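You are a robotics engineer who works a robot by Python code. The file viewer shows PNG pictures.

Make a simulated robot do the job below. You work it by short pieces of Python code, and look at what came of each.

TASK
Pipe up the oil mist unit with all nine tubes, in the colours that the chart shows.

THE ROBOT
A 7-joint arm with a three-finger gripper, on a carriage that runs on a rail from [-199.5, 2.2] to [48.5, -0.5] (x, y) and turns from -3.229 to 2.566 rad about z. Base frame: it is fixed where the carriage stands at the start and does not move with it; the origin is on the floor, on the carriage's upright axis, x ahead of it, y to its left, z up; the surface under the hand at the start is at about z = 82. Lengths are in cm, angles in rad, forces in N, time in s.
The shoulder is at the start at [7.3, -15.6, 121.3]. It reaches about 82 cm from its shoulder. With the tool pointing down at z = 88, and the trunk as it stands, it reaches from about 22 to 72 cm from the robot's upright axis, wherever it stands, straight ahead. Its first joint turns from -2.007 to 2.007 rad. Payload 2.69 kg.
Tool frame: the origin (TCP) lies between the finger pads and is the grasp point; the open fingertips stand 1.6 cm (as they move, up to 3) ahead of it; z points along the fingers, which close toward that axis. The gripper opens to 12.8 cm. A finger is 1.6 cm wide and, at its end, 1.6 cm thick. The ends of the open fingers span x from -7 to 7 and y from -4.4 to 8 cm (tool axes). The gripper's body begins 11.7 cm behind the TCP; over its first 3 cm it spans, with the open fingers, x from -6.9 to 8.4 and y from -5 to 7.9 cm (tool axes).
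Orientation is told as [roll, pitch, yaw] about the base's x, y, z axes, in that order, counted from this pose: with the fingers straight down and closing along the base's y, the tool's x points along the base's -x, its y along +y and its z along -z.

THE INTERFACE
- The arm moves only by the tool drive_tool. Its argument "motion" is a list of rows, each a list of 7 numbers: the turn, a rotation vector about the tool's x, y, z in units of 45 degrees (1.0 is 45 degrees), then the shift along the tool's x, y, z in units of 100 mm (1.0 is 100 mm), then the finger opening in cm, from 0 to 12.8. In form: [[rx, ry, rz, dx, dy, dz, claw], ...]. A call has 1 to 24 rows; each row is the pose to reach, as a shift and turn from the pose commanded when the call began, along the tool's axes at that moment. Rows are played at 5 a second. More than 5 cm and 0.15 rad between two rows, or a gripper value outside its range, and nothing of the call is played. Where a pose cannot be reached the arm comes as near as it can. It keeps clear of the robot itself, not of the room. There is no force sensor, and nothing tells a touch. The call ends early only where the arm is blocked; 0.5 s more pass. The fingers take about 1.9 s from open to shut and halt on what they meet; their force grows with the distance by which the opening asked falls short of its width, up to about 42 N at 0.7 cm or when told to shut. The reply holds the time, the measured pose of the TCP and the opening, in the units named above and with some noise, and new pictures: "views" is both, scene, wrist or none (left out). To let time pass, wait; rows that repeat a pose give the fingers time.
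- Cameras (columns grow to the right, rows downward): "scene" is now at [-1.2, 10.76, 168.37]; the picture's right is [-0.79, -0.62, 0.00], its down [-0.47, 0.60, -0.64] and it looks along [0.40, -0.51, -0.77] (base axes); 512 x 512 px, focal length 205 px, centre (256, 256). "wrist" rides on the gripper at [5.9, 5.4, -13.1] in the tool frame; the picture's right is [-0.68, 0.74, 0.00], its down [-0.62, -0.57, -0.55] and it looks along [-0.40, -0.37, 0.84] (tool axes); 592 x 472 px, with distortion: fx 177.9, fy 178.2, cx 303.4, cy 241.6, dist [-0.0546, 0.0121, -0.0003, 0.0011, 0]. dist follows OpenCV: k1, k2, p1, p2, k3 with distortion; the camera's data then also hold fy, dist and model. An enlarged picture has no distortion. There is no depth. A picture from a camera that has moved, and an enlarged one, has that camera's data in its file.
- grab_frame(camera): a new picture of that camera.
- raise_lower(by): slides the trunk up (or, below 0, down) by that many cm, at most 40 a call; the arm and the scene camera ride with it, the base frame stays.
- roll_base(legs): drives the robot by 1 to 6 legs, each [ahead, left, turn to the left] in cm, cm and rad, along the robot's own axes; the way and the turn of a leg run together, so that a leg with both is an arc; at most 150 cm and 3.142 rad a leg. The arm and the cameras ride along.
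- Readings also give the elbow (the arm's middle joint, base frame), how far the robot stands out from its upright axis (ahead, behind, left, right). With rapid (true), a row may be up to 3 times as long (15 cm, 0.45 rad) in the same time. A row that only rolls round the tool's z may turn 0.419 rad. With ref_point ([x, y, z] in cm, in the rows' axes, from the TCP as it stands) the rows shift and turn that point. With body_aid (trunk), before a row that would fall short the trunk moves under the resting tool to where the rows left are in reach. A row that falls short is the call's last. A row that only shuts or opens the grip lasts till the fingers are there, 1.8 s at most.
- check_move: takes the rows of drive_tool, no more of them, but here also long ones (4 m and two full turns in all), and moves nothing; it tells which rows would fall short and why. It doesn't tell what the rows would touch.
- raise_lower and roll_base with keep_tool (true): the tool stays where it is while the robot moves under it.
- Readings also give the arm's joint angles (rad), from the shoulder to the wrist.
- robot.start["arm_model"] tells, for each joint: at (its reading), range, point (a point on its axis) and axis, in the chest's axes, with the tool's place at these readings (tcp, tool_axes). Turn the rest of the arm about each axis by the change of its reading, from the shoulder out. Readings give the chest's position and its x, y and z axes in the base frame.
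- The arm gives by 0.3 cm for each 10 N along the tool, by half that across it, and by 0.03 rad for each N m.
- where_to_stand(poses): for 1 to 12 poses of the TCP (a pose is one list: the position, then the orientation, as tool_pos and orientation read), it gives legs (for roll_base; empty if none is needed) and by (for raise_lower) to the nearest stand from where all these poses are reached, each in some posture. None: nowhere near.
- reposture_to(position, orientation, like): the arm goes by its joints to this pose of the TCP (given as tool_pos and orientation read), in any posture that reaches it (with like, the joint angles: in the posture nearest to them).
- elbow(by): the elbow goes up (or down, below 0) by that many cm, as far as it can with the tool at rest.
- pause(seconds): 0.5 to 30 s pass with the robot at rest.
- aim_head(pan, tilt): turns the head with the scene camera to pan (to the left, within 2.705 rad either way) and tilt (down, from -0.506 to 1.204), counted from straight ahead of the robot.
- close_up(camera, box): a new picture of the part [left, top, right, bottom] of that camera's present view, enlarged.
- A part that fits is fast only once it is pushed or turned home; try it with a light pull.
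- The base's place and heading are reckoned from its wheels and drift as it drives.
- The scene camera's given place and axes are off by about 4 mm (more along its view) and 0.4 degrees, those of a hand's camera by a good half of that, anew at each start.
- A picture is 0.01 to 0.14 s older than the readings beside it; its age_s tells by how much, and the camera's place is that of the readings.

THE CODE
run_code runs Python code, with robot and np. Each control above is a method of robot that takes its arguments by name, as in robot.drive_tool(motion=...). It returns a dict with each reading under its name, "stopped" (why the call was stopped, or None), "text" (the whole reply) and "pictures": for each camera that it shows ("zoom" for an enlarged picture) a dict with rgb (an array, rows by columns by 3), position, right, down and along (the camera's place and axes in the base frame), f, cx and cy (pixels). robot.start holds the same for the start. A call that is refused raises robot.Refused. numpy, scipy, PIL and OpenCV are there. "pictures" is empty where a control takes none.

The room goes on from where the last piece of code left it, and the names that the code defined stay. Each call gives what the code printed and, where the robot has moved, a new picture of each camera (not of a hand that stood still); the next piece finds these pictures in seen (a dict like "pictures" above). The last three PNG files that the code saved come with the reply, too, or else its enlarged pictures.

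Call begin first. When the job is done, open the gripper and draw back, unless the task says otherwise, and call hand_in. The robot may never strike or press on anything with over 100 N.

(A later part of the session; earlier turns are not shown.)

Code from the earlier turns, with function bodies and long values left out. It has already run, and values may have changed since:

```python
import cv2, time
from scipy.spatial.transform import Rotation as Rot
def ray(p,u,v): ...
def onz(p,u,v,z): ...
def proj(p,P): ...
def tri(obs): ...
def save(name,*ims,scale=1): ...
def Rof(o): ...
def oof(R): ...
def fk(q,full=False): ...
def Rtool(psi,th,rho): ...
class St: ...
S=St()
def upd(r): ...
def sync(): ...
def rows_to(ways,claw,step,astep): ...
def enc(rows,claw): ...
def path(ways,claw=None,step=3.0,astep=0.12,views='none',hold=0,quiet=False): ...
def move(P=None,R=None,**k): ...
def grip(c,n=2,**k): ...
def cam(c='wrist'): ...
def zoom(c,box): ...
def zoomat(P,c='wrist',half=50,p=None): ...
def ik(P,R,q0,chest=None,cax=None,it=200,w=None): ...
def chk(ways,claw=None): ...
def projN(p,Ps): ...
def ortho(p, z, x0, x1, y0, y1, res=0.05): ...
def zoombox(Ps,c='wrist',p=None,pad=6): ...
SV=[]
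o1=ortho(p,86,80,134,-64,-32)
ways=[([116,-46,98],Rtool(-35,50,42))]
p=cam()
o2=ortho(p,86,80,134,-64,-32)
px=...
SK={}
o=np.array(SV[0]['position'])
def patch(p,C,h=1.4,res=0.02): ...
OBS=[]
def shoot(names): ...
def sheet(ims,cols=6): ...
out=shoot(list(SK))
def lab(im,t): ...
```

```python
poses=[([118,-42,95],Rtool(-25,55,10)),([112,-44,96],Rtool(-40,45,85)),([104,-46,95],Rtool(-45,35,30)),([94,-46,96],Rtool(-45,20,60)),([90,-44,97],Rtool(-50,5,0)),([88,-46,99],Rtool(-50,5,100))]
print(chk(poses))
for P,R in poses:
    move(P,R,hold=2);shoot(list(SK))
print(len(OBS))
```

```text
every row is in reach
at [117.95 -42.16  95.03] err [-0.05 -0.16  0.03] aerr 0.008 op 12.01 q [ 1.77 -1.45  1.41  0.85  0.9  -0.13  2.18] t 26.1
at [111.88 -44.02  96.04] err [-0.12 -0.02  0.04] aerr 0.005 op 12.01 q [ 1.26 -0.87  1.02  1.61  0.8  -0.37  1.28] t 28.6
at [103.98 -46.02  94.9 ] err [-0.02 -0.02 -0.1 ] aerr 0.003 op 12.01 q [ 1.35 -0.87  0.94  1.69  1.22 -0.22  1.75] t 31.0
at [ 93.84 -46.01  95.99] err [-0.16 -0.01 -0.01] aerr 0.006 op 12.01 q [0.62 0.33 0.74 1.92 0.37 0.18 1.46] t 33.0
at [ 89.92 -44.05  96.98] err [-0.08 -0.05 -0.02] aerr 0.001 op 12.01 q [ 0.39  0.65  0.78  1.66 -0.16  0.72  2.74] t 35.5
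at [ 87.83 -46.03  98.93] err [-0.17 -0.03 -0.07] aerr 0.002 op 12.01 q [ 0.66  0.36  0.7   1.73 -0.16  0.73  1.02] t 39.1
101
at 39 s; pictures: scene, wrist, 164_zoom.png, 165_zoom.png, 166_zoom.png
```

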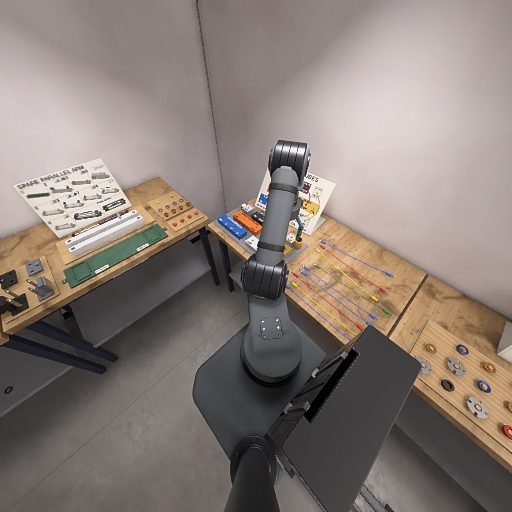

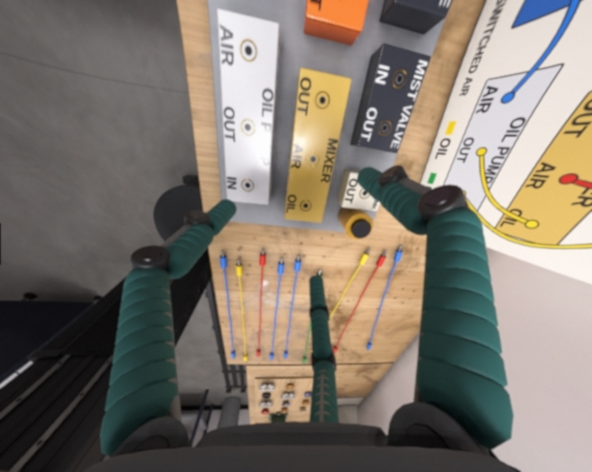

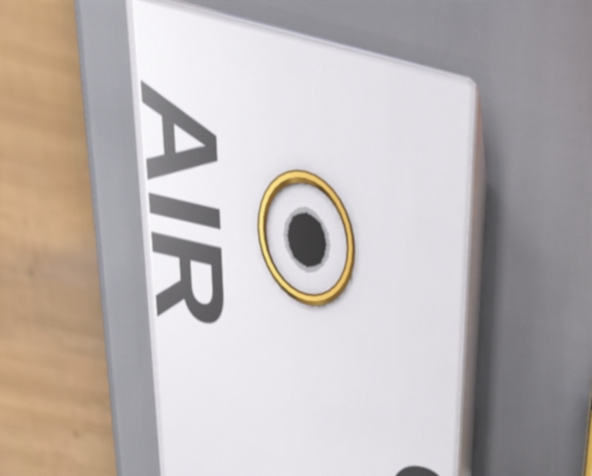

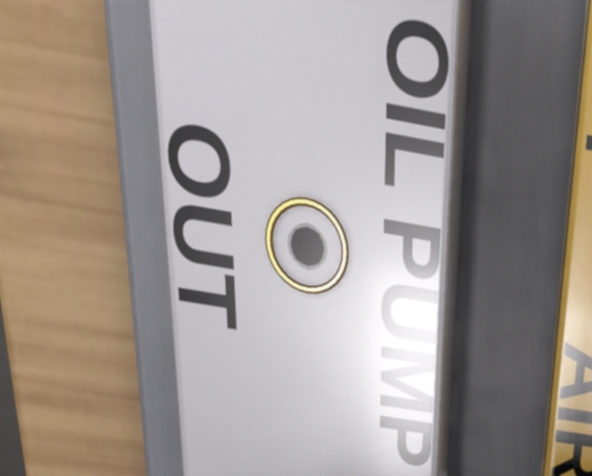

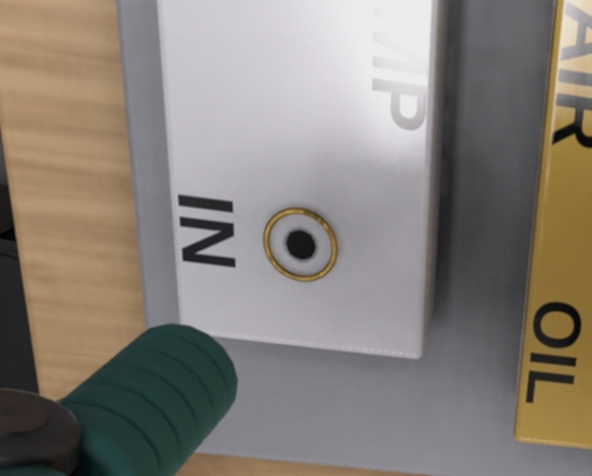

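```python
from scipy.optimize import least_squares
from scipy.ndimage import map_coordinates, gaussian_filter
def findhole(zz,C,h=1.6,res=0.02,rad=0.34):
    im=patch(zz,C,h,res).astype(float);g=gaussian_filter(im.mean(2),1.0);n=g.shape[0]//2
    yy,xx=np.mgrid[-25:26,-25:26];rr=np.hypot(xx,yy)*res
    ki=((rr>rad-0.09)&(rr<rad-0.03)).astype(float);ko=((rr>rad+0.02)&(rr<rad+0.07)).astype(float)
    sc=cv2.filter2D(g,-1,ko/ko.sum()-ki/ki.sum())
    m=45;sub=sc[n-m:n+m+1,n-m:n+m+1];iy,ix=np.unravel_index(sub.argmax(),sub.shape);c=np.array([ix+n-m,iy+n-m],float)
    ang=np.linspace(0,2*np.pi,48,endpoint=False);rs=np.arange(0.22,0.44,0.005)/res
    for it in range(2):
        X=c[0]+np.outer(np.cos(ang),rs);Y=c[1]+np.outer(np.sin(ang),rs)
        pr=map_coordinates(g,[Y,X],order=1);d=np.gradient(pr,axis=1);j=d.argmax(1);re=rs[j]
        A=np.column_stack([np.cos(ang),np.sin(ang),np.ones(48)]);s=np.linalg.lstsq(A,re,rcond=None)[0];c+=s[:2];rms=np.std(re-A@s)*res
    W=np.array([C[0]-(c[0]-n)*res,C[1]+(c[1]-n)*res,C[2]])
    return W,sub.max(),rms,s[2]*res
good=[]
for ob in OBS:
    W,sc,rms,rad=findhole(ob['z'],SK[ob['n']])
    ob.update(uv=proj(ob['z'],W),sc=sc,rms=rms,rad=rad,W=W)
    if sc>15 and rms<0.02: good.append(ob)
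print(len(good),np.mean([o['rad'] for o in good]))
names=list(SK)
print({n:sum(o['n']==n for o in good) for n in names})
def corr(p,x):
    Rc=np.column_stack([p['right'],p['down'],p['along']]);q=dict(p)
    R2=Rc@Rot.from_rotvec(x[3:6]).as_matrix();q['position']=np.array(p['position'])+Rc@x[:3]
    q['right'],q['down'],q['along']=R2.T
    if len(x)>6: q['f']=p['f']*(1+x[6]); 
    return q
def resid(x):
    out=[]
    for ob in good:
        X=x[6+3*names.index(ob['n']):][:3];q=corr(ob['z'],x[:6]);o,d=ray(q,*ob['uv']);v=X-o;e=v-(v@d)*d
        out+= [e@q['right'],e@q['down']]
    return np.r_[out,x[:3]/0.25*0.03,x[3:6]/0.004*0.03]
x0=np.r_[np.zeros(6),np.concatenate([SK[n] for n in names])]
s=least_squares(resid,x0,loss='soft_l1',f_scale=0.05)
print(s.x[:6].round(4),'rms',np.sqrt(np.mean(s.fun**2)))
for i,n in enumerate(names): print(n,s.x[6+3*i:9+3*i].round(2))
f=s.fun[:-6].reshape(-1,2)
for k in sorted(set(o['k'] for o in good)):
    m=[o['k']==k for o in good];print(k,sum(m),f[m].mean(0).round(3),f[m].std(0).round(3))
```

```text
85 0.33135661764705876
{'reg': 5, 'blowIN': 5, 'blowOUT': 6, 'mistIN': 5, 'mistOUT': 4, 'tank': 4, 'headAIR': 5, 'headMIST': 5, 'mixOUT': 7, 'mixAIR': 4, 'mixOIL': 2, 'manIN': 5, 'man1': 5, 'man2': 3, 'man3': 6, 'pumpAIR': 5, 'pumpOUT': 5, 'pumpIN': 4}
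[ 0.1001 -0.2092  0.4125  0.001   0.0014 -0.0038] rms 0.04916213472757387
reg [124.25 -56.51  86.54]
blowIN [115.84 -56.46  86.49]
blowOUT [110.88 -56.44  86.44]
mistIN [102.9  -56.38  86.35]
mistOUT [ 97.93 -56.38  86.28]
tank [ 89.43 -56.31  86.23]
headAIR [123.32 -48.08  86.55]
headMIST [108.49 -47.96  86.39]
mixOUT [ 99.5  -47.91  86.31]
mixAIR [ 93.01 -47.85  86.26]
mixOIL [ 86.24 -47.85  85.61]
manIN [127.31 -39.7   86.59]
man1 [122.39 -39.65  86.56]
man2 [117.39 -39.6   86.52]
man3 [112.51 -39.57  86.45]
pumpAIR [102.59 -39.44  86.29]
pumpOUT [ 95.58 -39.38  86.27]
pumpIN [ 88.6  -39.34  86.37]
2 11 [ 0.009 -0.078] [0.012 0.021]
3 8 [-0.111  0.034] [0.01  0.016]
4 15 [0.032 0.027] [0.028 0.012]
5 13 [0.022 0.07 ] [0.028 0.035]
6 12 [-0.044  0.008] [0.023 0.024]
7 17 [-0.003 -0.034] [0.022 0.026]
8 9 [ 0.005 -0.037] [0.019 0.026]
at 39 s; pictures: none, as the robot has not moved
```

```python
CAL=s.x[:6].copy()
for i,n in enumerate(names): SK[n]=s.x[6+3*i:9+3*i].copy()
SK['mixOIL']=np.array([86.55,-47.8,86.24])
ways=[([70,-48,102],Rtool(-60,10,60)),([62,-52,100],Rtool(-75,25,42))];print(chk(ways))
path(ways,hold=2)
p=corr(cam(),CAL);T1=p
zt=corr(zoombox([[34,-30,82],[34,-74,82],[82,-30,82],[82,-74,82]],p=p,pad=0),CAL)
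save('o1',ortho(zt,82.5,30,84,-76,-30))
```

```text
every row is in reach
at [ 61.86 -51.95  99.83] err [-0.14  0.05 -0.17] aerr 0.002 op 12.01 q [0.59 1.23 0.57 2.1  1.13 0.27 0.67] t 42.4
at 42 s; pictures: scene, wrist, o1.png
```

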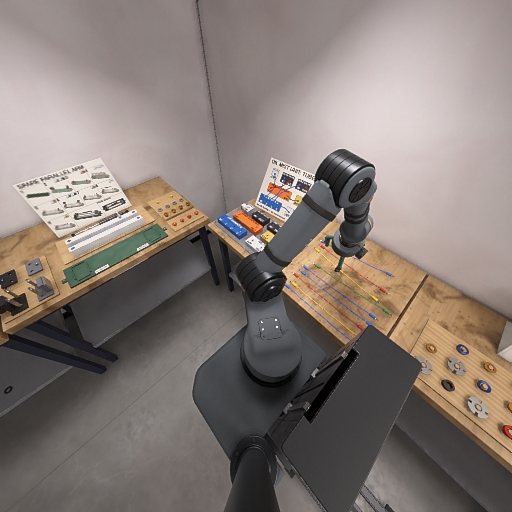

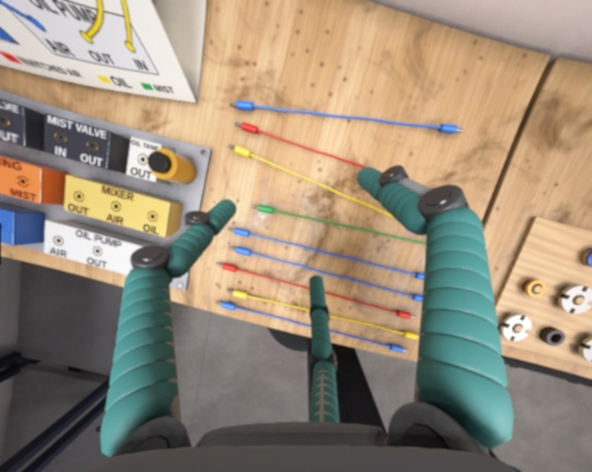

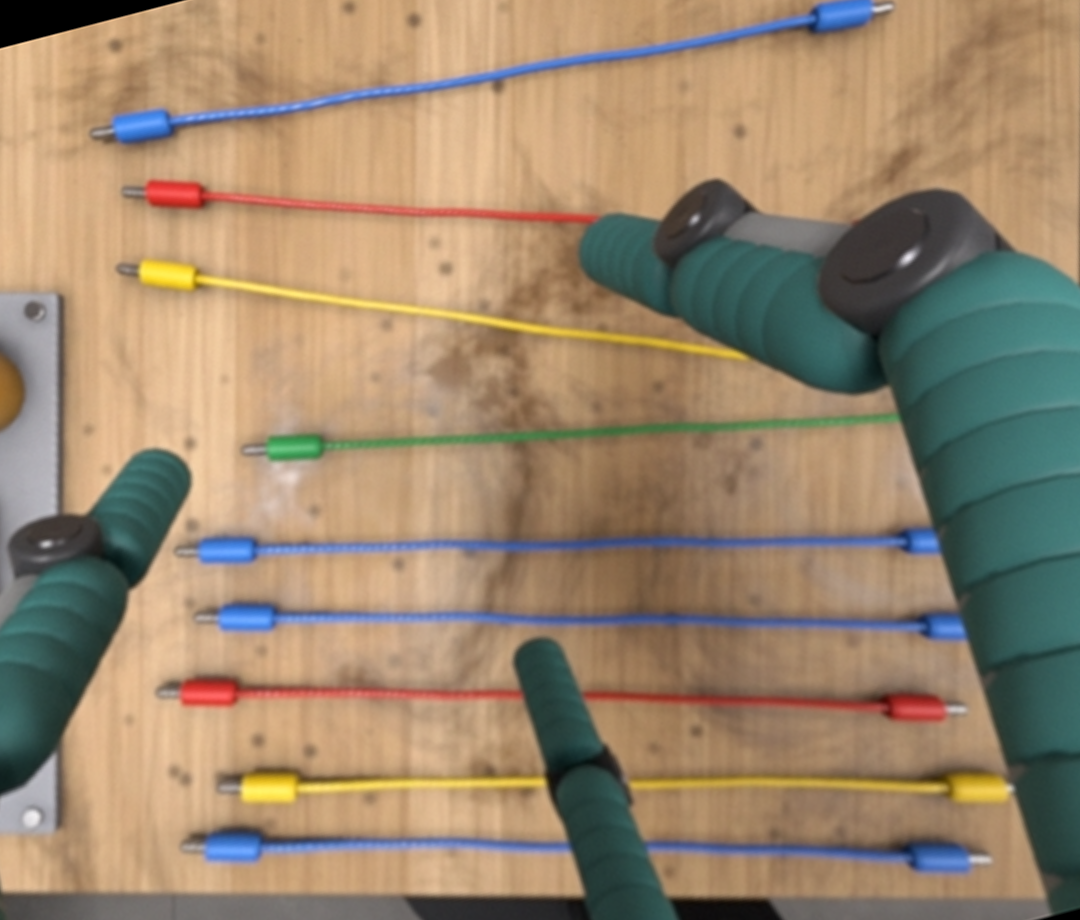

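```python
move([72,-50,92],Rtool(-75,25,42),hold=2,claw=5)
p=corr(cam(),CAL)
za=corr(zoomat([73,-48.5,82.5],p=p),CAL)
zb=zoomat(S.P,c='scene',half=43)
save('a',za,zb)
save('o1',ortho(za,82.5,68,78,-52,-44,res=0.01))
```

```text
at [ 71.84 -49.93  92.2 ] err [-0.16  0.07  0.2 ] aerr 0.004 op 5.07 q [0.01 1.58 0.9  1.82 1.52 0.14 0.56] t 44.0
at 44 s; pictures: scene, wrist, a.png, o1.png
```

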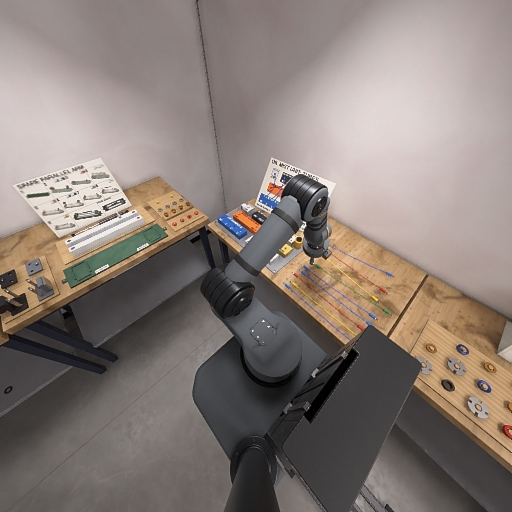

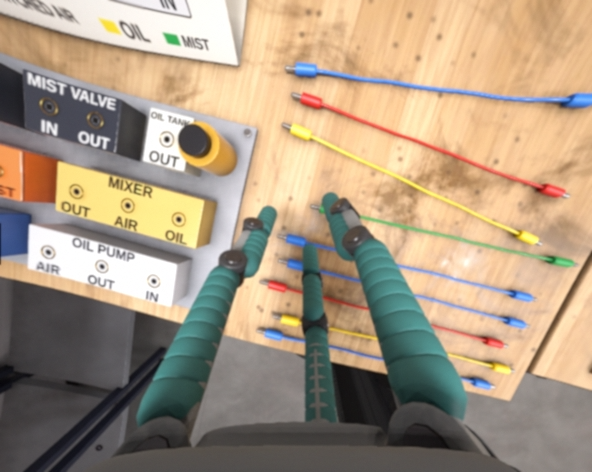

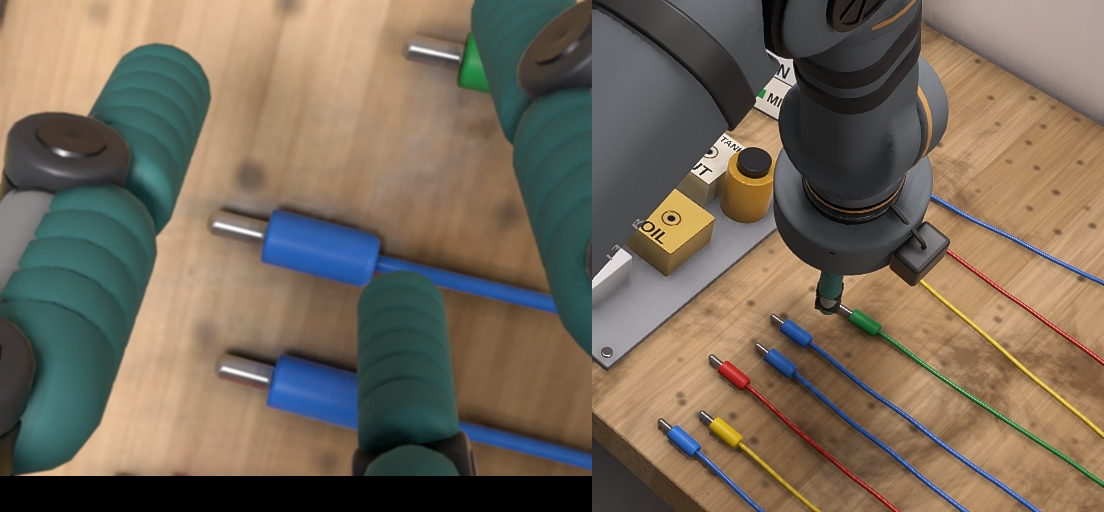

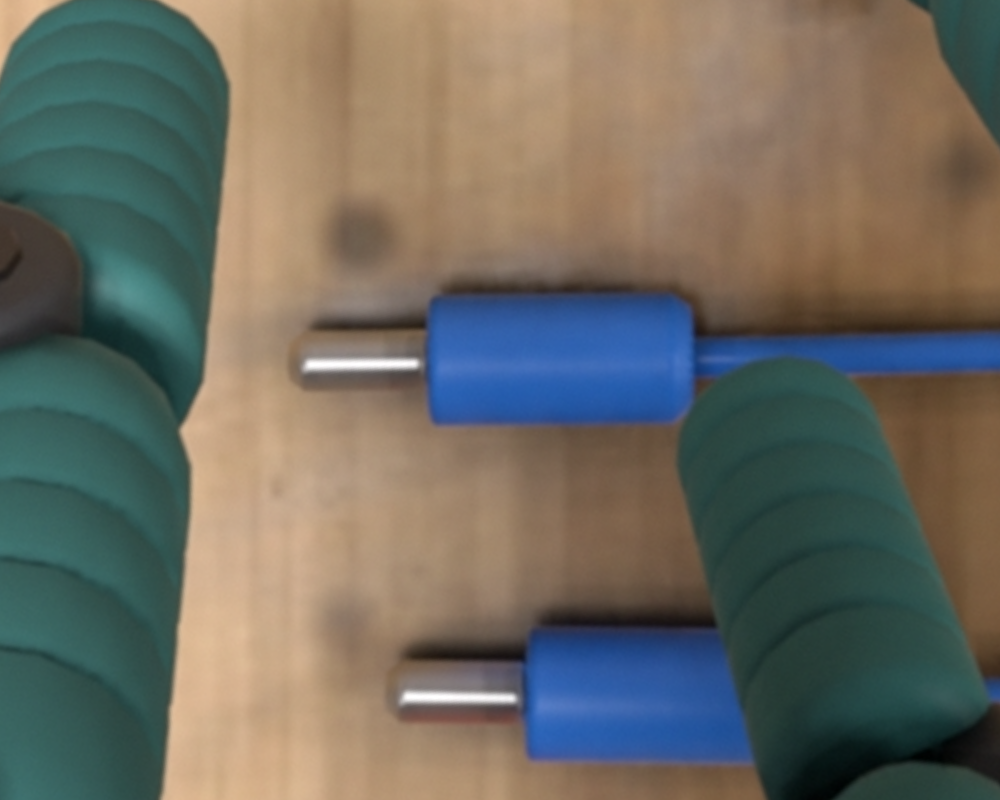

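```python
ways=[([80,-45,110],Rtool(-60,25,42)),([100,-20,125],Rtool(-10,50,30)),([95,18,135],Rtool(50,90,30))];print(chk(ways))
path(ways,claw=1.7,hold=2)
r=robot.aim_head(pan=0.15,tilt=0.6)
zs1=zoomat(S.P-3*S.R[:,2],c='scene',half=43)
zw1=zoomat(S.P+2*S.R[:,2])
save('a',zs1,zw1)
```

```text
every row is in reach
at [ 94.8   18.11 134.81] err [-0.2   0.11 -0.19] aerr 0.008 op 1.64 q [-1.06  1.88  0.05  2.43  0.79  2.03 -0.54] t 52.3
at 54 s; pictures: scene, wrist, a.png
```

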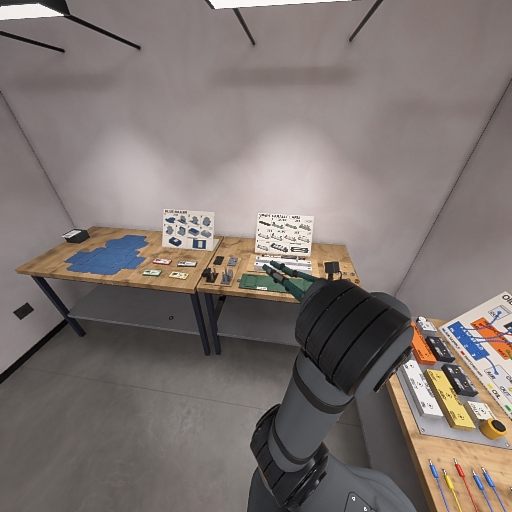

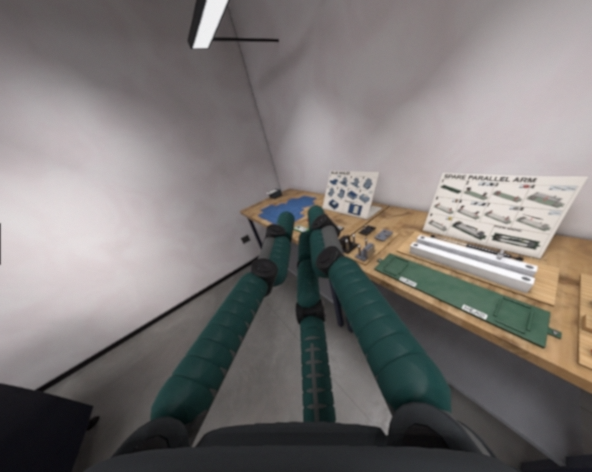

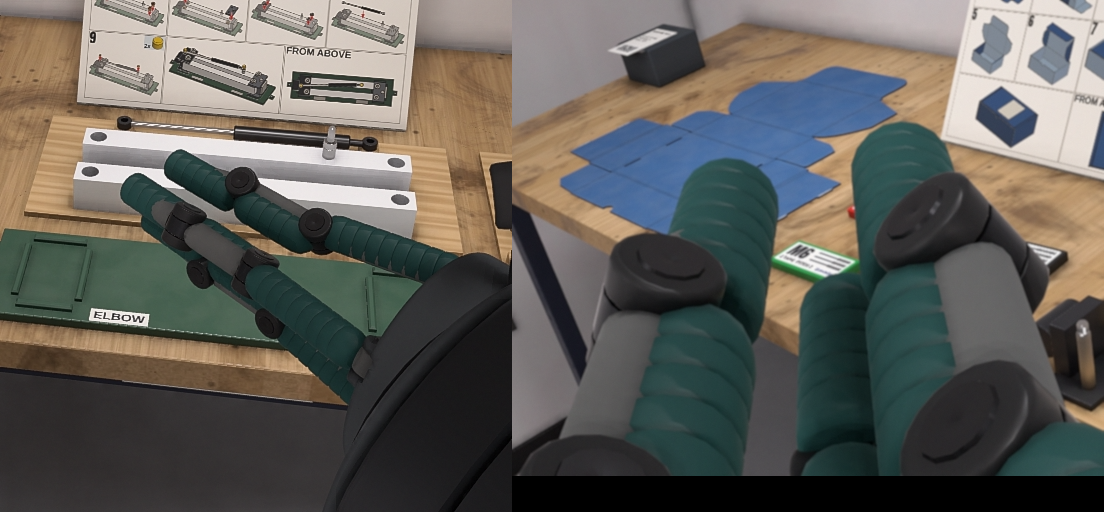

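```python
FA={'A':-30,'C':90,'B':210}
def fpos(f,op,zc): 
    r=op/2+0.8;a=np.radians(FA[f]);return np.array([r*np.cos(a),r*np.sin(a),zc])
def draw_sphere(im,p,C,rad,col,sc=1):
    o=np.array(p['position']);d=C-o;L=np.linalg.norm(d);d=d/L;a=np.cross(d,[0.3,0.1,1]);a/=np.linalg.norm(a);b=np.cross(d,a)
    t=np.linspace(0,2*np.pi,60);pts=C+rad*L/np.sqrt(L*L-rad*rad)*(np.outer(np.cos(t),a)+np.outer(np.sin(t),b))
    cv2.polylines(im,[np.round(((projN(p,pts)+0.5)*sc-0.5)*16).astype(np.int32)],True,col,1,cv2.LINE_AA,4)
def up(p,sc=2): return cv2.resize(p['rgb'],None,fx=sc,fy=sc,interpolation=cv2.INTER_CUBIC)
ims=[]
for p in [zw1,corr(zw1,CAL),zs1]:
    im=up(p)
    for f in FA:
        for zc,col in [(2.2,(255,0,0)),(1.4,(255,255,0)),(0,(255,255,255))]:
            draw_sphere(im,p,S.P+S.R@fpos(f,S.op,zc),0.8,col,2)
    ims.append(im)
save('a',ims[0][150:800,250:1000],ims[1][150:800,250:1000]);save('b',ims[2][200:700,150:750],scale=1.5)
print(S.R.T@(zw1['position']-S.P),S.R.T@(corr(zw1,CAL)['position']-S.P))
```

```text
[  5.64223782   5.6516499  -12.9729991 ] [  5.53658709   5.68908041 -12.51327708]
at 54 s; pictures: a.png, b.png
```

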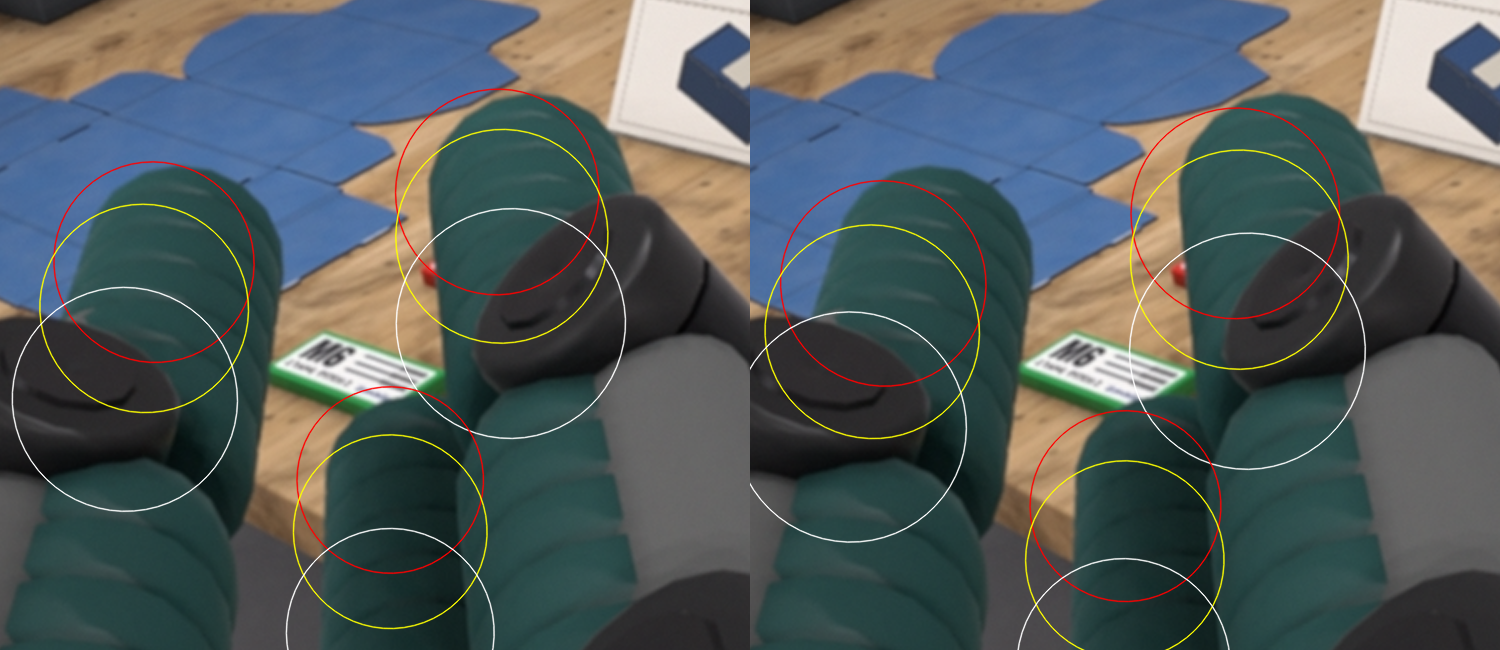

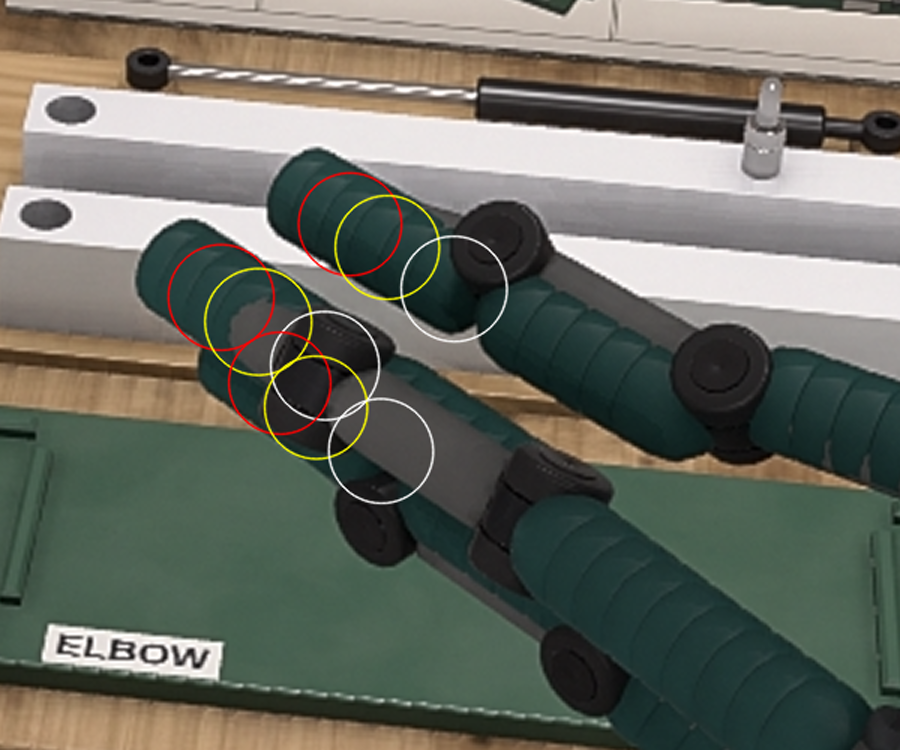

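```python
print(S.P,oof(S.R), S.cP, oof(S.cR))
for i in range(3):
    r=upd(robot.pause(seconds=0.5));p=cam();Rc=np.column_stack([p['right'],p['down'],p['along']])
    print(S.P,r['orientation'],r['chest position'],r['robot x, y, heading'],(S.R.T@(p['position']-S.P)).round(3),(S.R.T@Rc).round(4).ravel())
for k in sorted(set(o['k'] for o in OBS)):
    ob=[o for o in OBS if o['k']==k][0];p=ob['z'];Rc=np.column_stack([p['right'],p['down'],p['along']])
    print(k,(ob['R'].T@(p['position']-ob['P'])).round(3),(ob['R'].T@Rc).round(4).ravel())
```

```text
[ 94.8   18.11 134.81] [ 1.573  1.051 -0.703] [ 95.  18. 135.] [ 1.57079633  1.04719755 -0.6981317 ]
[ 94.79  18.11 134.81] [1.573, 1.051, -0.703] [48.09, -0.59, 122.43] [48.16, -0.63, -0.012] [  5.638   5.658 -12.967] [-0.6772 -0.6151 -0.4037  0.7358 -0.5645 -0.3741  0.0022 -0.5505  0.8349]
[ 94.79  18.11 134.81] [1.573, 1.051, -0.703] [48.09, -0.59, 122.43] [48.16, -0.63, -0.012] [  5.638   5.658 -12.967] [-0.6772 -0.615  -0.4037  0.7358 -0.5645 -0.3741  0.0022 -0.5505  0.8349]
[ 94.79  18.11 134.81] [1.573, 1.051, -0.703] [48.09, -0.59, 122.43] [48.16, -0.63, -0.012] [  5.638   5.658 -12.967] [-0.6772 -0.6151 -0.4037  0.7358 -0.5646 -0.3741  0.0022 -0.5504  0.8349]
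2 [  5.804   5.363 -13.082] [-0.6768 -0.6143 -0.4055  0.7361 -0.5662 -0.3709 -0.0018 -0.5496  0.8355]
3 [  5.964   5.507 -13.236] [-6.744e-01 -6.170e-01 -4.055e-01  7.384e-01 -5.632e-01 -3.709e-01
  5.000e-04 -5.497e-01  8.354e-01]
4 [  5.709   5.462 -13.063] [-0.6766 -0.6156 -0.4042  0.7364 -0.5663 -0.3702 -0.001  -0.5482  0.8364]
5 [  5.994   5.48  -13.121] [-0.675  -0.6165 -0.4053  0.7378 -0.5649 -0.3697 -0.0011 -0.5486  0.8362]
6 [  5.904   5.601 -12.898] [-0.6765 -0.6163 -0.4033  0.7365 -0.5654 -0.3715  0.0009 -0.5483  0.8364]
7 [  5.927   5.351 -13.08 ] [-6.769e-01 -6.153e-01 -4.040e-01  7.361e-01 -5.657e-01 -3.718e-01
  3.000e-04 -5.491e-01  8.358e-01]
8 [  5.73    5.495 -13.029] [-6.766e-01 -6.155e-01 -4.042e-01  7.363e-01 -5.651e-01 -3.723e-01
  7.000e-04 -5.495e-01  8.355e-01]
at 55 s; pictures: scene, wrist
```

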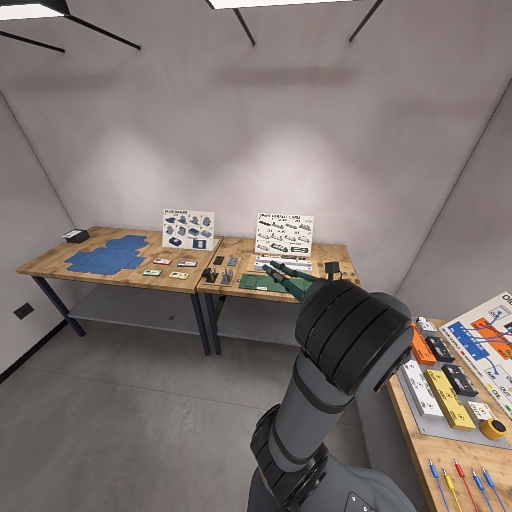

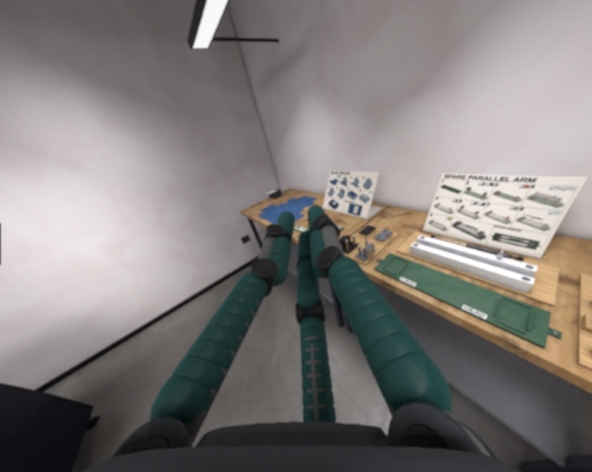

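```python
cm=[([116,-46,98],Rtool(-35,50,42))]+poses
for k,(P,R) in zip(range(2,9),cm):
    ob=[o for o in OBS if o['k']==k][0];p=ob['z'];Rc=np.column_stack([p['right'],p['down'],p['along']])
    HEr=R.T@Rc
    print(k,(R.T@(p['position']-np.array(P))).round(3),Rot.from_matrix(HEr).as_rotvec().round(4),'| reading-cmd',(ob['P']-P).round(2),Rot.from_matrix(ob['R']@R.T).as_rotvec().round(4))
for i in range(4):
    move(S.cP+[0,0,0.0],quiet=True,hold=1);p=cam();Rc=np.column_stack([p['right'],p['down'],p['along']])
    print(S.P,p['position'],(S.cR.T@(p['position']-S.cP)).round(3),Rot.from_matrix(S.cR.T@Rc).as_rotvec().round(4),S.chest)
for i in range(4):
    move(S.cP+[0,0,1.0*(-1)**i],quiet=True,hold=2);p=cam();Rc=np.column_stack([p['right'],p['down'],p['along']])
    print(S.P,p['position'],(S.cR.T@(p['position']-S.cP)).round(3),Rot.from_matrix(S.cR.T@Rc).as_rotvec().round(4),S.chest)
```

```text
2 [  5.863   5.469 -13.02 ] [-0.2951 -0.6728  2.2301] | reading-cmd [ 0.04 -0.06  0.03] [0.0016 0.0034 0.0045]
3 [  6.036   5.589 -13.243] [-0.3026 -0.6637  2.2329] | reading-cmd [-0.05 -0.16  0.03] [-0.0028  0.005  -0.0053]
4 [  5.559   5.443 -13.171] [-0.2885 -0.6643  2.2331] | reading-cmd [-0.12 -0.02  0.04] [ 0.002  -0.0012  0.0047]
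5 [  5.954   5.479 -13.027] [-0.2974 -0.6678  2.2341] | reading-cmd [-0.02 -0.02 -0.1 ] [ 0.001   0.0017 -0.0018]
6 [  5.795   5.541 -12.917] [-0.2948 -0.6668  2.2286] | reading-cmd [-0.16 -0.01 -0.01] [-0.0014  0.0026  0.0052]
7 [  5.911   5.462 -13.054] [-0.2927 -0.6699  2.2353] | reading-cmd [-0.08 -0.05 -0.02] [ 0.0008 -0.0006 -0.0008]
8 [  5.586   5.349 -12.985] [-0.2928 -0.6662  2.2345] | reading-cmd [-0.17 -0.03 -0.07] [-0.0005 -0.0023  0.0006]
[ 94.79  18.11 134.81] [ 87.99   6.86 142.5 ] [  5.6     5.301 -13.04 ] [-0.2965 -0.6667  2.2403] [ 48.08  -0.59 122.43]
[ 94.79  18.11 134.81] [ 87.99   6.86 142.5 ] [  5.6     5.301 -13.04 ] [-0.2965 -0.6666  2.2403] [ 48.08  -0.59 122.43]
[ 94.79  18.11 134.81] [ 87.99   6.86 142.5 ] [  5.6     5.301 -13.04 ] [-0.2965 -0.6667  2.2404] [ 48.08  -0.59 122.43]
[ 94.79  18.11 134.81] [ 87.99   6.86 142.5 ] [  5.6     5.301 -13.04 ] [-0.2965 -0.6667  2.2403] [ 48.08  -0.59 122.43]
[ 94.86  17.95 135.94] [ 87.8    6.83 143.59] [  5.741   5.236 -13.185] [-0.296  -0.6657  2.2396] [ 48.11  -0.6  122.43]
[ 94.99  18.06 134.82] [ 87.94   6.82 142.65] [  5.736   5.365 -13.102] [-0.2945 -0.6672  2.2373] [ 48.09  -0.59 122.43]
[ 94.73  17.97 135.88] [ 87.68   6.72 143.77] [  5.907   5.308 -13.346] [-0.294  -0.6661  2.2388] [ 48.07  -0.58 122.43]
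[ 94.67  17.83 134.83] [ 87.68   6.92 142.65] [  5.868   5.137 -13.193] [-0.2952 -0.6641  2.2388] [ 48.08  -0.59 122.43]
at 61 s; pictures: scene, wrist
```

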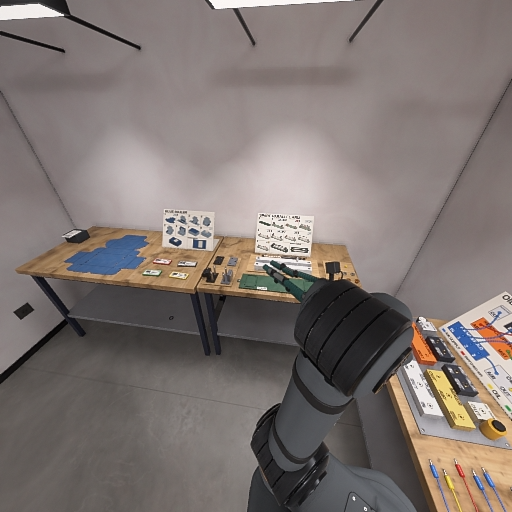

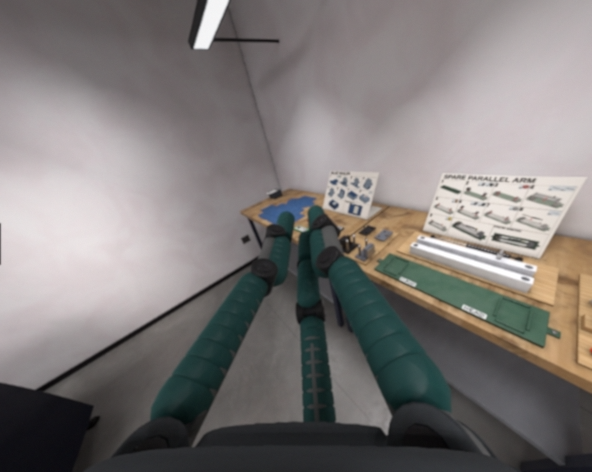

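```python
HE0=np.r_[5.9,5.4,-13.1,-0.2955,-0.6672,2.2340]
def withpose(p,P,R,HE):
    q=dict(p);q['position']=P+R@HE[:3];q['right'],q['down'],q['along']=(R@Rot.from_rotvec(HE[3:6]).as_matrix()).T;return q
def campose(p):
    Rc=np.column_stack([p['right'],p['down'],p['along']]);R=Rot.from_matrix(Rc@Rot.from_rotvec(HE0[3:]).as_matrix().T).as_matrix();return np.array(p['position'])-R@HE0[:3],R
def avgpose(L,w):
    w=np.array(w,float)/sum(w);return sum(a*np.array(l[0],float) for a,l in zip(w,L)),Rot.from_matrix(np.array([l[1] for l in L])).mean(weights=w).as_matrix()
res={}
for w in [(1,0,0),(0,1,0),(0,0,1),(1,1,1),(0,1,1),(2,1,1)]:
    PP={}
    for ob in good:
        if ob['k'] not in PP: PP[ob['k']]=avgpose([cm[ob['k']-2],(ob['P'],ob['R']),campose(ob['z'])],w)
    def resid2(x):
        out=[]
        for ob in good:
            X=x[6+3*names.index(ob['n']):][:3];q=withpose(ob['z'],*PP[ob['k']],x[:6]);o,d=ray(q,*ob['uv']);v=X-o;e=v-(v@d)*d
            out+= [e@q['right'],e@q['down']]
        return np.r_[out,(x[:3]-HE0[:3])/0.25*0.1,(x[3:6]-HE0[3:])/0.004*0.1]
    s2=least_squares(resid2,np.r_[HE0,np.concatenate([SK[n] for n in names])],max_nfev=6)
    res[w]=s2;print(w,s2.x[:6].round(4),'rms',np.sqrt(np.mean(s2.fun[:-6]**2)).round(4),s2.x[8::3].round(2))
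```

```text
(1, 0, 0) [  5.7945   5.3878 -12.5356  -0.2949  -0.6673   2.2308] rms 0.0479 [86.34 86.27 86.21 86.18 86.11 86.09 86.36 86.19 86.09 86.02 86.62 86.44
 86.38 86.35 86.24 86.05 86.02 86.15]
(0, 1, 0) [  5.8163   5.4594 -12.4201  -0.2963  -0.6688   2.2353] rms 0.0374 [85.95 85.93 85.9  85.87 85.84 85.85 85.96 85.89 85.87 85.81 86.8  85.97
 85.97 85.9  85.92 85.83 85.83 85.92]
(0, 0, 1) [  5.7936   5.4265 -12.6413  -0.2956  -0.6655   2.23  ] rms 0.0489 [86.56 86.52 86.47 86.37 86.31 86.26 86.58 86.42 86.36 86.29 85.64 86.63
 86.6  86.53 86.49 86.32 86.3  86.4 ]
(1, 1, 1) [  5.8017   5.4246 -12.5304  -0.2956  -0.6672   2.2321] rms 0.0359 [86.28 86.24 86.19 86.14 86.08 86.06 86.29 86.17 86.1  86.04 86.35 86.34
 86.31 86.26 86.21 86.06 86.05 86.15]
(0, 1, 1) [  5.8049   5.4429 -12.5308  -0.296   -0.6671   2.2327] rms 0.0383 [86.25 86.23 86.19 86.12 86.08 86.05 86.27 86.16 86.11 86.05 86.23 86.3
 86.28 86.22 86.21 86.07 86.07 86.16]
(2, 1, 1) [  5.8      5.4154 -12.531   -0.2954  -0.6672   2.2318] rms 0.037 [86.29 86.25 86.19 86.15 86.09 86.07 86.31 86.17 86.1  86.03 86.41 86.36
 86.33 86.28 86.22 86.06 86.04 86.14]
at 61 s; pictures: none, as the robot has not moved
```

```python
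s2=res[(1,1,1)];HE=s2.x[:6].copy()
for i,n in enumerate(names): SK[n]=s2.x[6+3*i:9+3*i].copy()
SK['mixOIL']=np.array([86.62,SK['mixAIR'][1]+0.06,86.04])
def best(p=None):
    p=p or cam()
    return avgpose([(S.cP,S.cR),(S.P,S.R),campose(p)],(1,1,1))
def intool(p): return withpose(p,np.zeros(3),np.eye(3),HE)
ims=[];FZ={}
for op in [1.7,3.0,6.0]:
    grip(op,3,quiet=True)
    zt=intool(zoom('wrist',[245,175,357,265]));FZ[op]=(zt,S.op)
    im=up(zt)
    for f in FA:
        for zc,col in [(2.4,(255,0,0)),(1.4,(255,255,0))]:
            draw_sphere(im,zt,fpos(f,S.op,zc),0.8,col,2)
    ims.append(im)
save('a',ims[0][200:850,250:1000],ims[1][200:850,250:1000]);save('b',ims[2])
```

```text
at 64 s; pictures: scene, wrist, a.png, b.png
```

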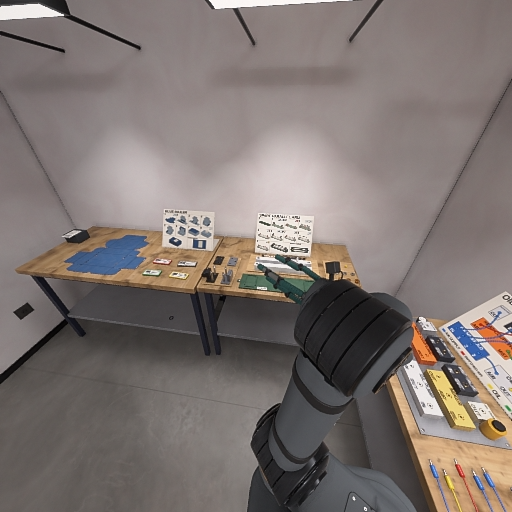

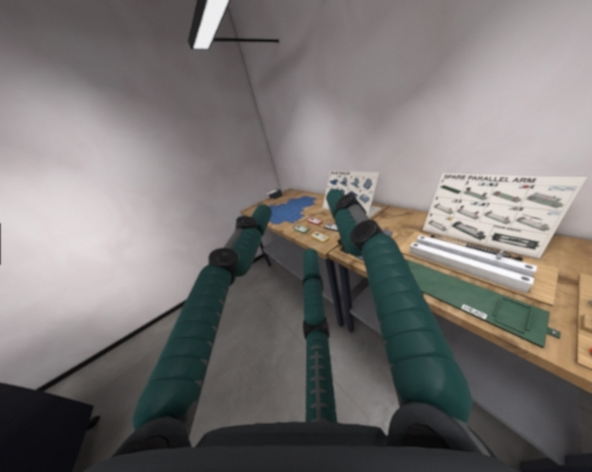

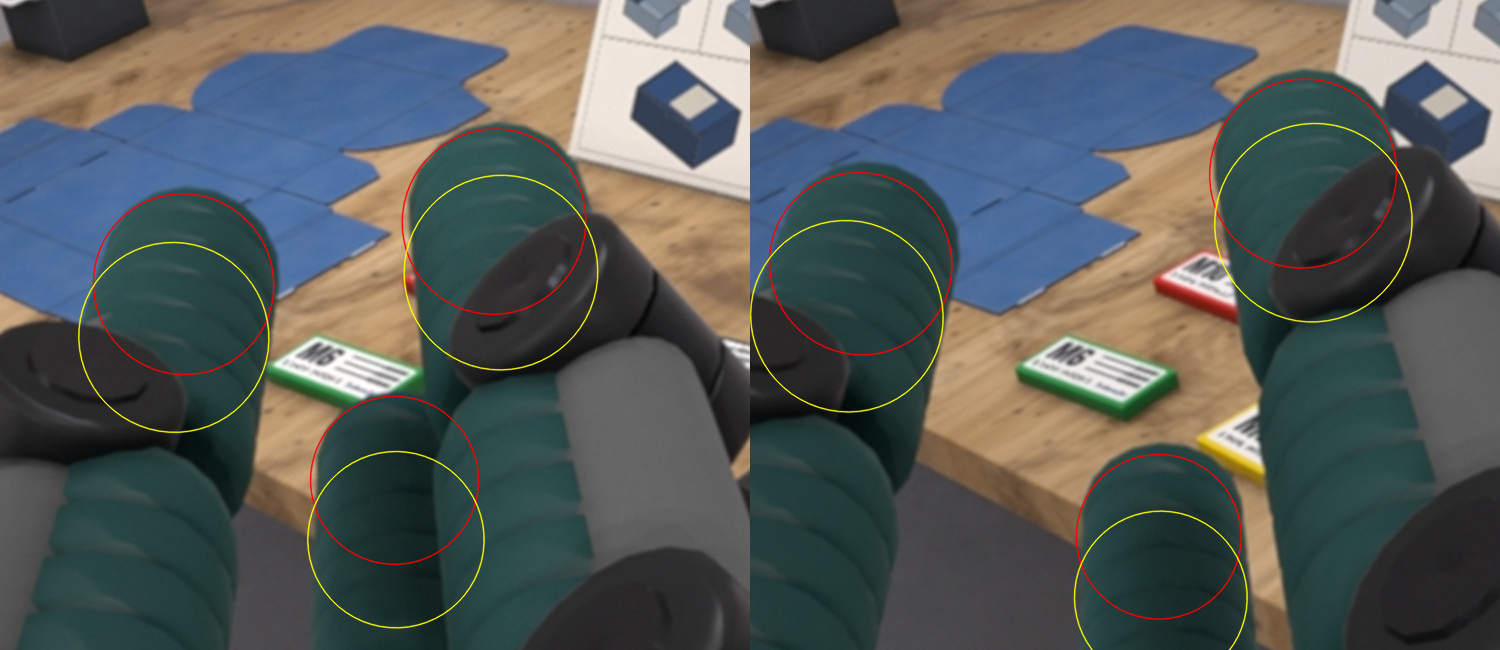

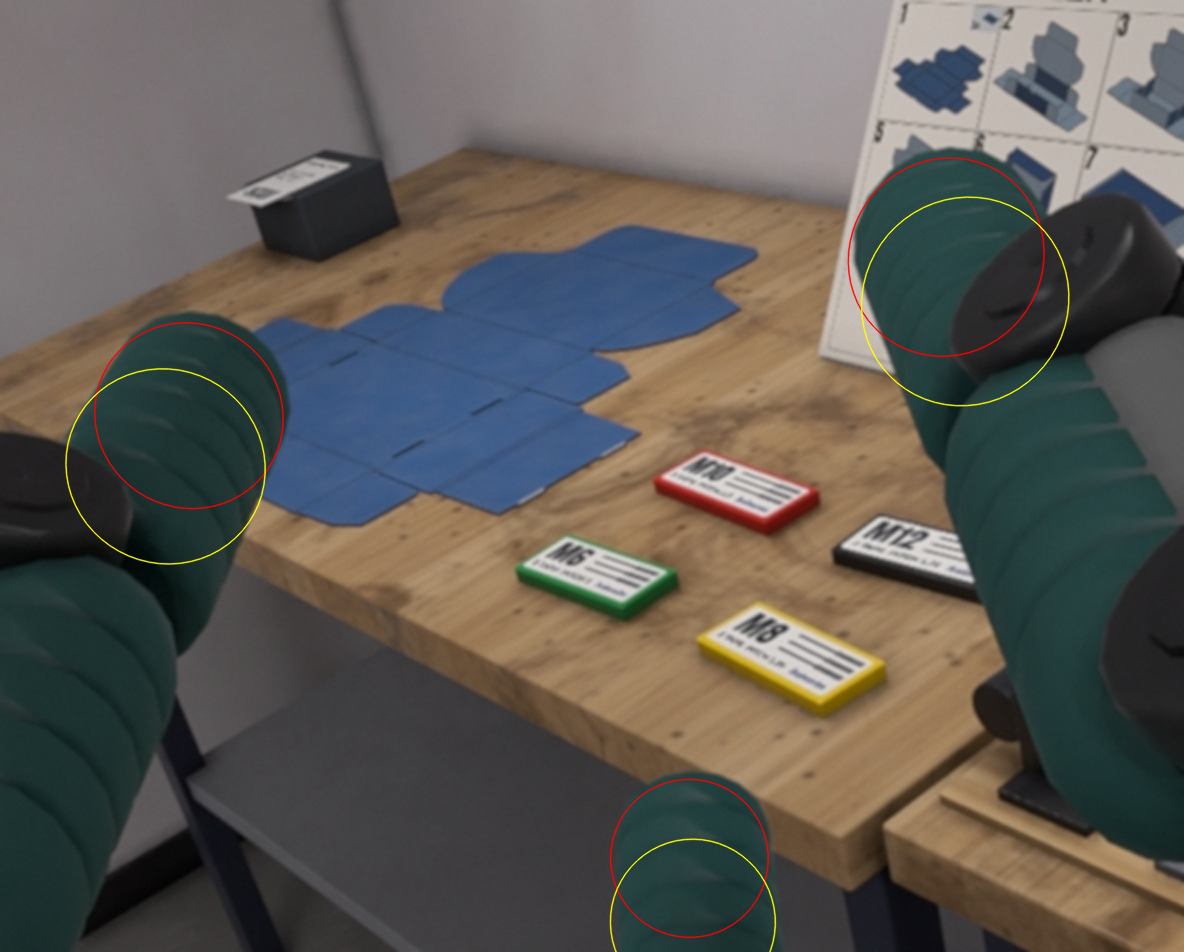

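```python
ZC=2.45;ZT=82.05
def eF(f): a=np.radians(FA[f]);return np.array([np.cos(a),np.sin(a),0])
def pinchpt(f='A',op=1.7): return -0.5*(op/2+0.8)*eF(f)+np.array([0,0,ZC])
def poseat(X,R,pt): return np.array(X,float)-R@pt,R
robot.aim_head(pan=-0.85,tilt=0.95)
Rp=Rtool(0,50,-30);Pp,_=poseat([71.3,-33.65,ZT+6],Rp,pinchpt())
for mid in [(150,240),(0,-20)]:
    ways=[([100,-15,125],Rtool(-5,50,90 if mid[0]>0 else 20)),([88,-30,112],Rtool(-10,25,mid[0])),([80,-33,104],Rtool(-5,30,mid[1])),(Pp+[0,0,8],Rtool(0,45,mid[1]+(50 if mid[0]>0 else 0))),(Pp,Rp)]
    print(chk(ways))
    q=S.q.copy()
    for P,R in rows_to(ways,0,3,0.12): q,e=ik(P,R,q)
    print(q.round(2),e)
```

```text
would fall short: row 3 (row 3: joint 2, 7 at its end (1 is at the shoulder); short by 0.9 cm and 0.14 rad; another posture of the arm reaches the last pose; with body_aid the robot looks for a place from which the rows are in reach)
[ 0.31  1.88  1.16  1.84 -1.98 -1.13 -2.16] 0.0006632342833124
every row is in reach
[0.2  1.97 1.17 1.75 0.51 1.18 0.41] 0.002335459406515405
at 66 s; pictures: scene, wrist
```

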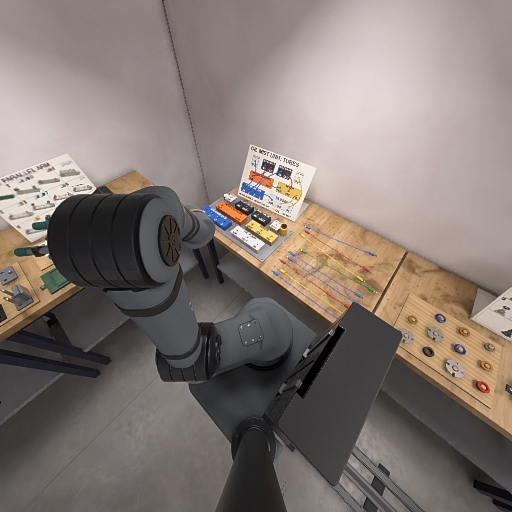

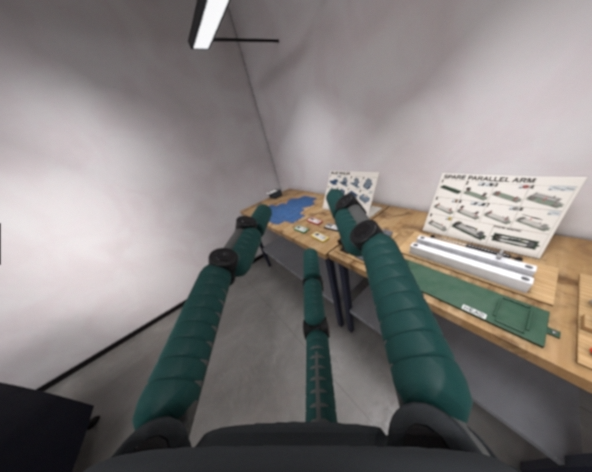

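```python
def look(X=None,half=50,box=None):
    """zoom of the wrist camera at world point X with the best pose estimate"""
    p=cam();P,R=best(p);pw=withpose(p,P,R,HE)
    if box is None: zz=zoomat(X,p=pw,half=half)
    else: zz=zoom('wrist',box)
    zz=withpose(zz,P,R,HE);zz['P']=P;zz['R']=R;zz['op']=S.op
    return zz
sc0=cam('scene')
path(ways,claw=2.6,hold=2)
z1=look([72.5,-33.6,82.7])
save('a',z1,zoomat(S.P,c='scene',half=43))
```

```text
at [ 69.93 -33.34  90.27] err [-0.02  0.31  0.01] aerr 0.007 op 2.55 q [0.2  1.98 1.15 1.78 0.51 1.18 0.4 ] t 72.9
at 73 s; pictures: scene, wrist, a.png
```

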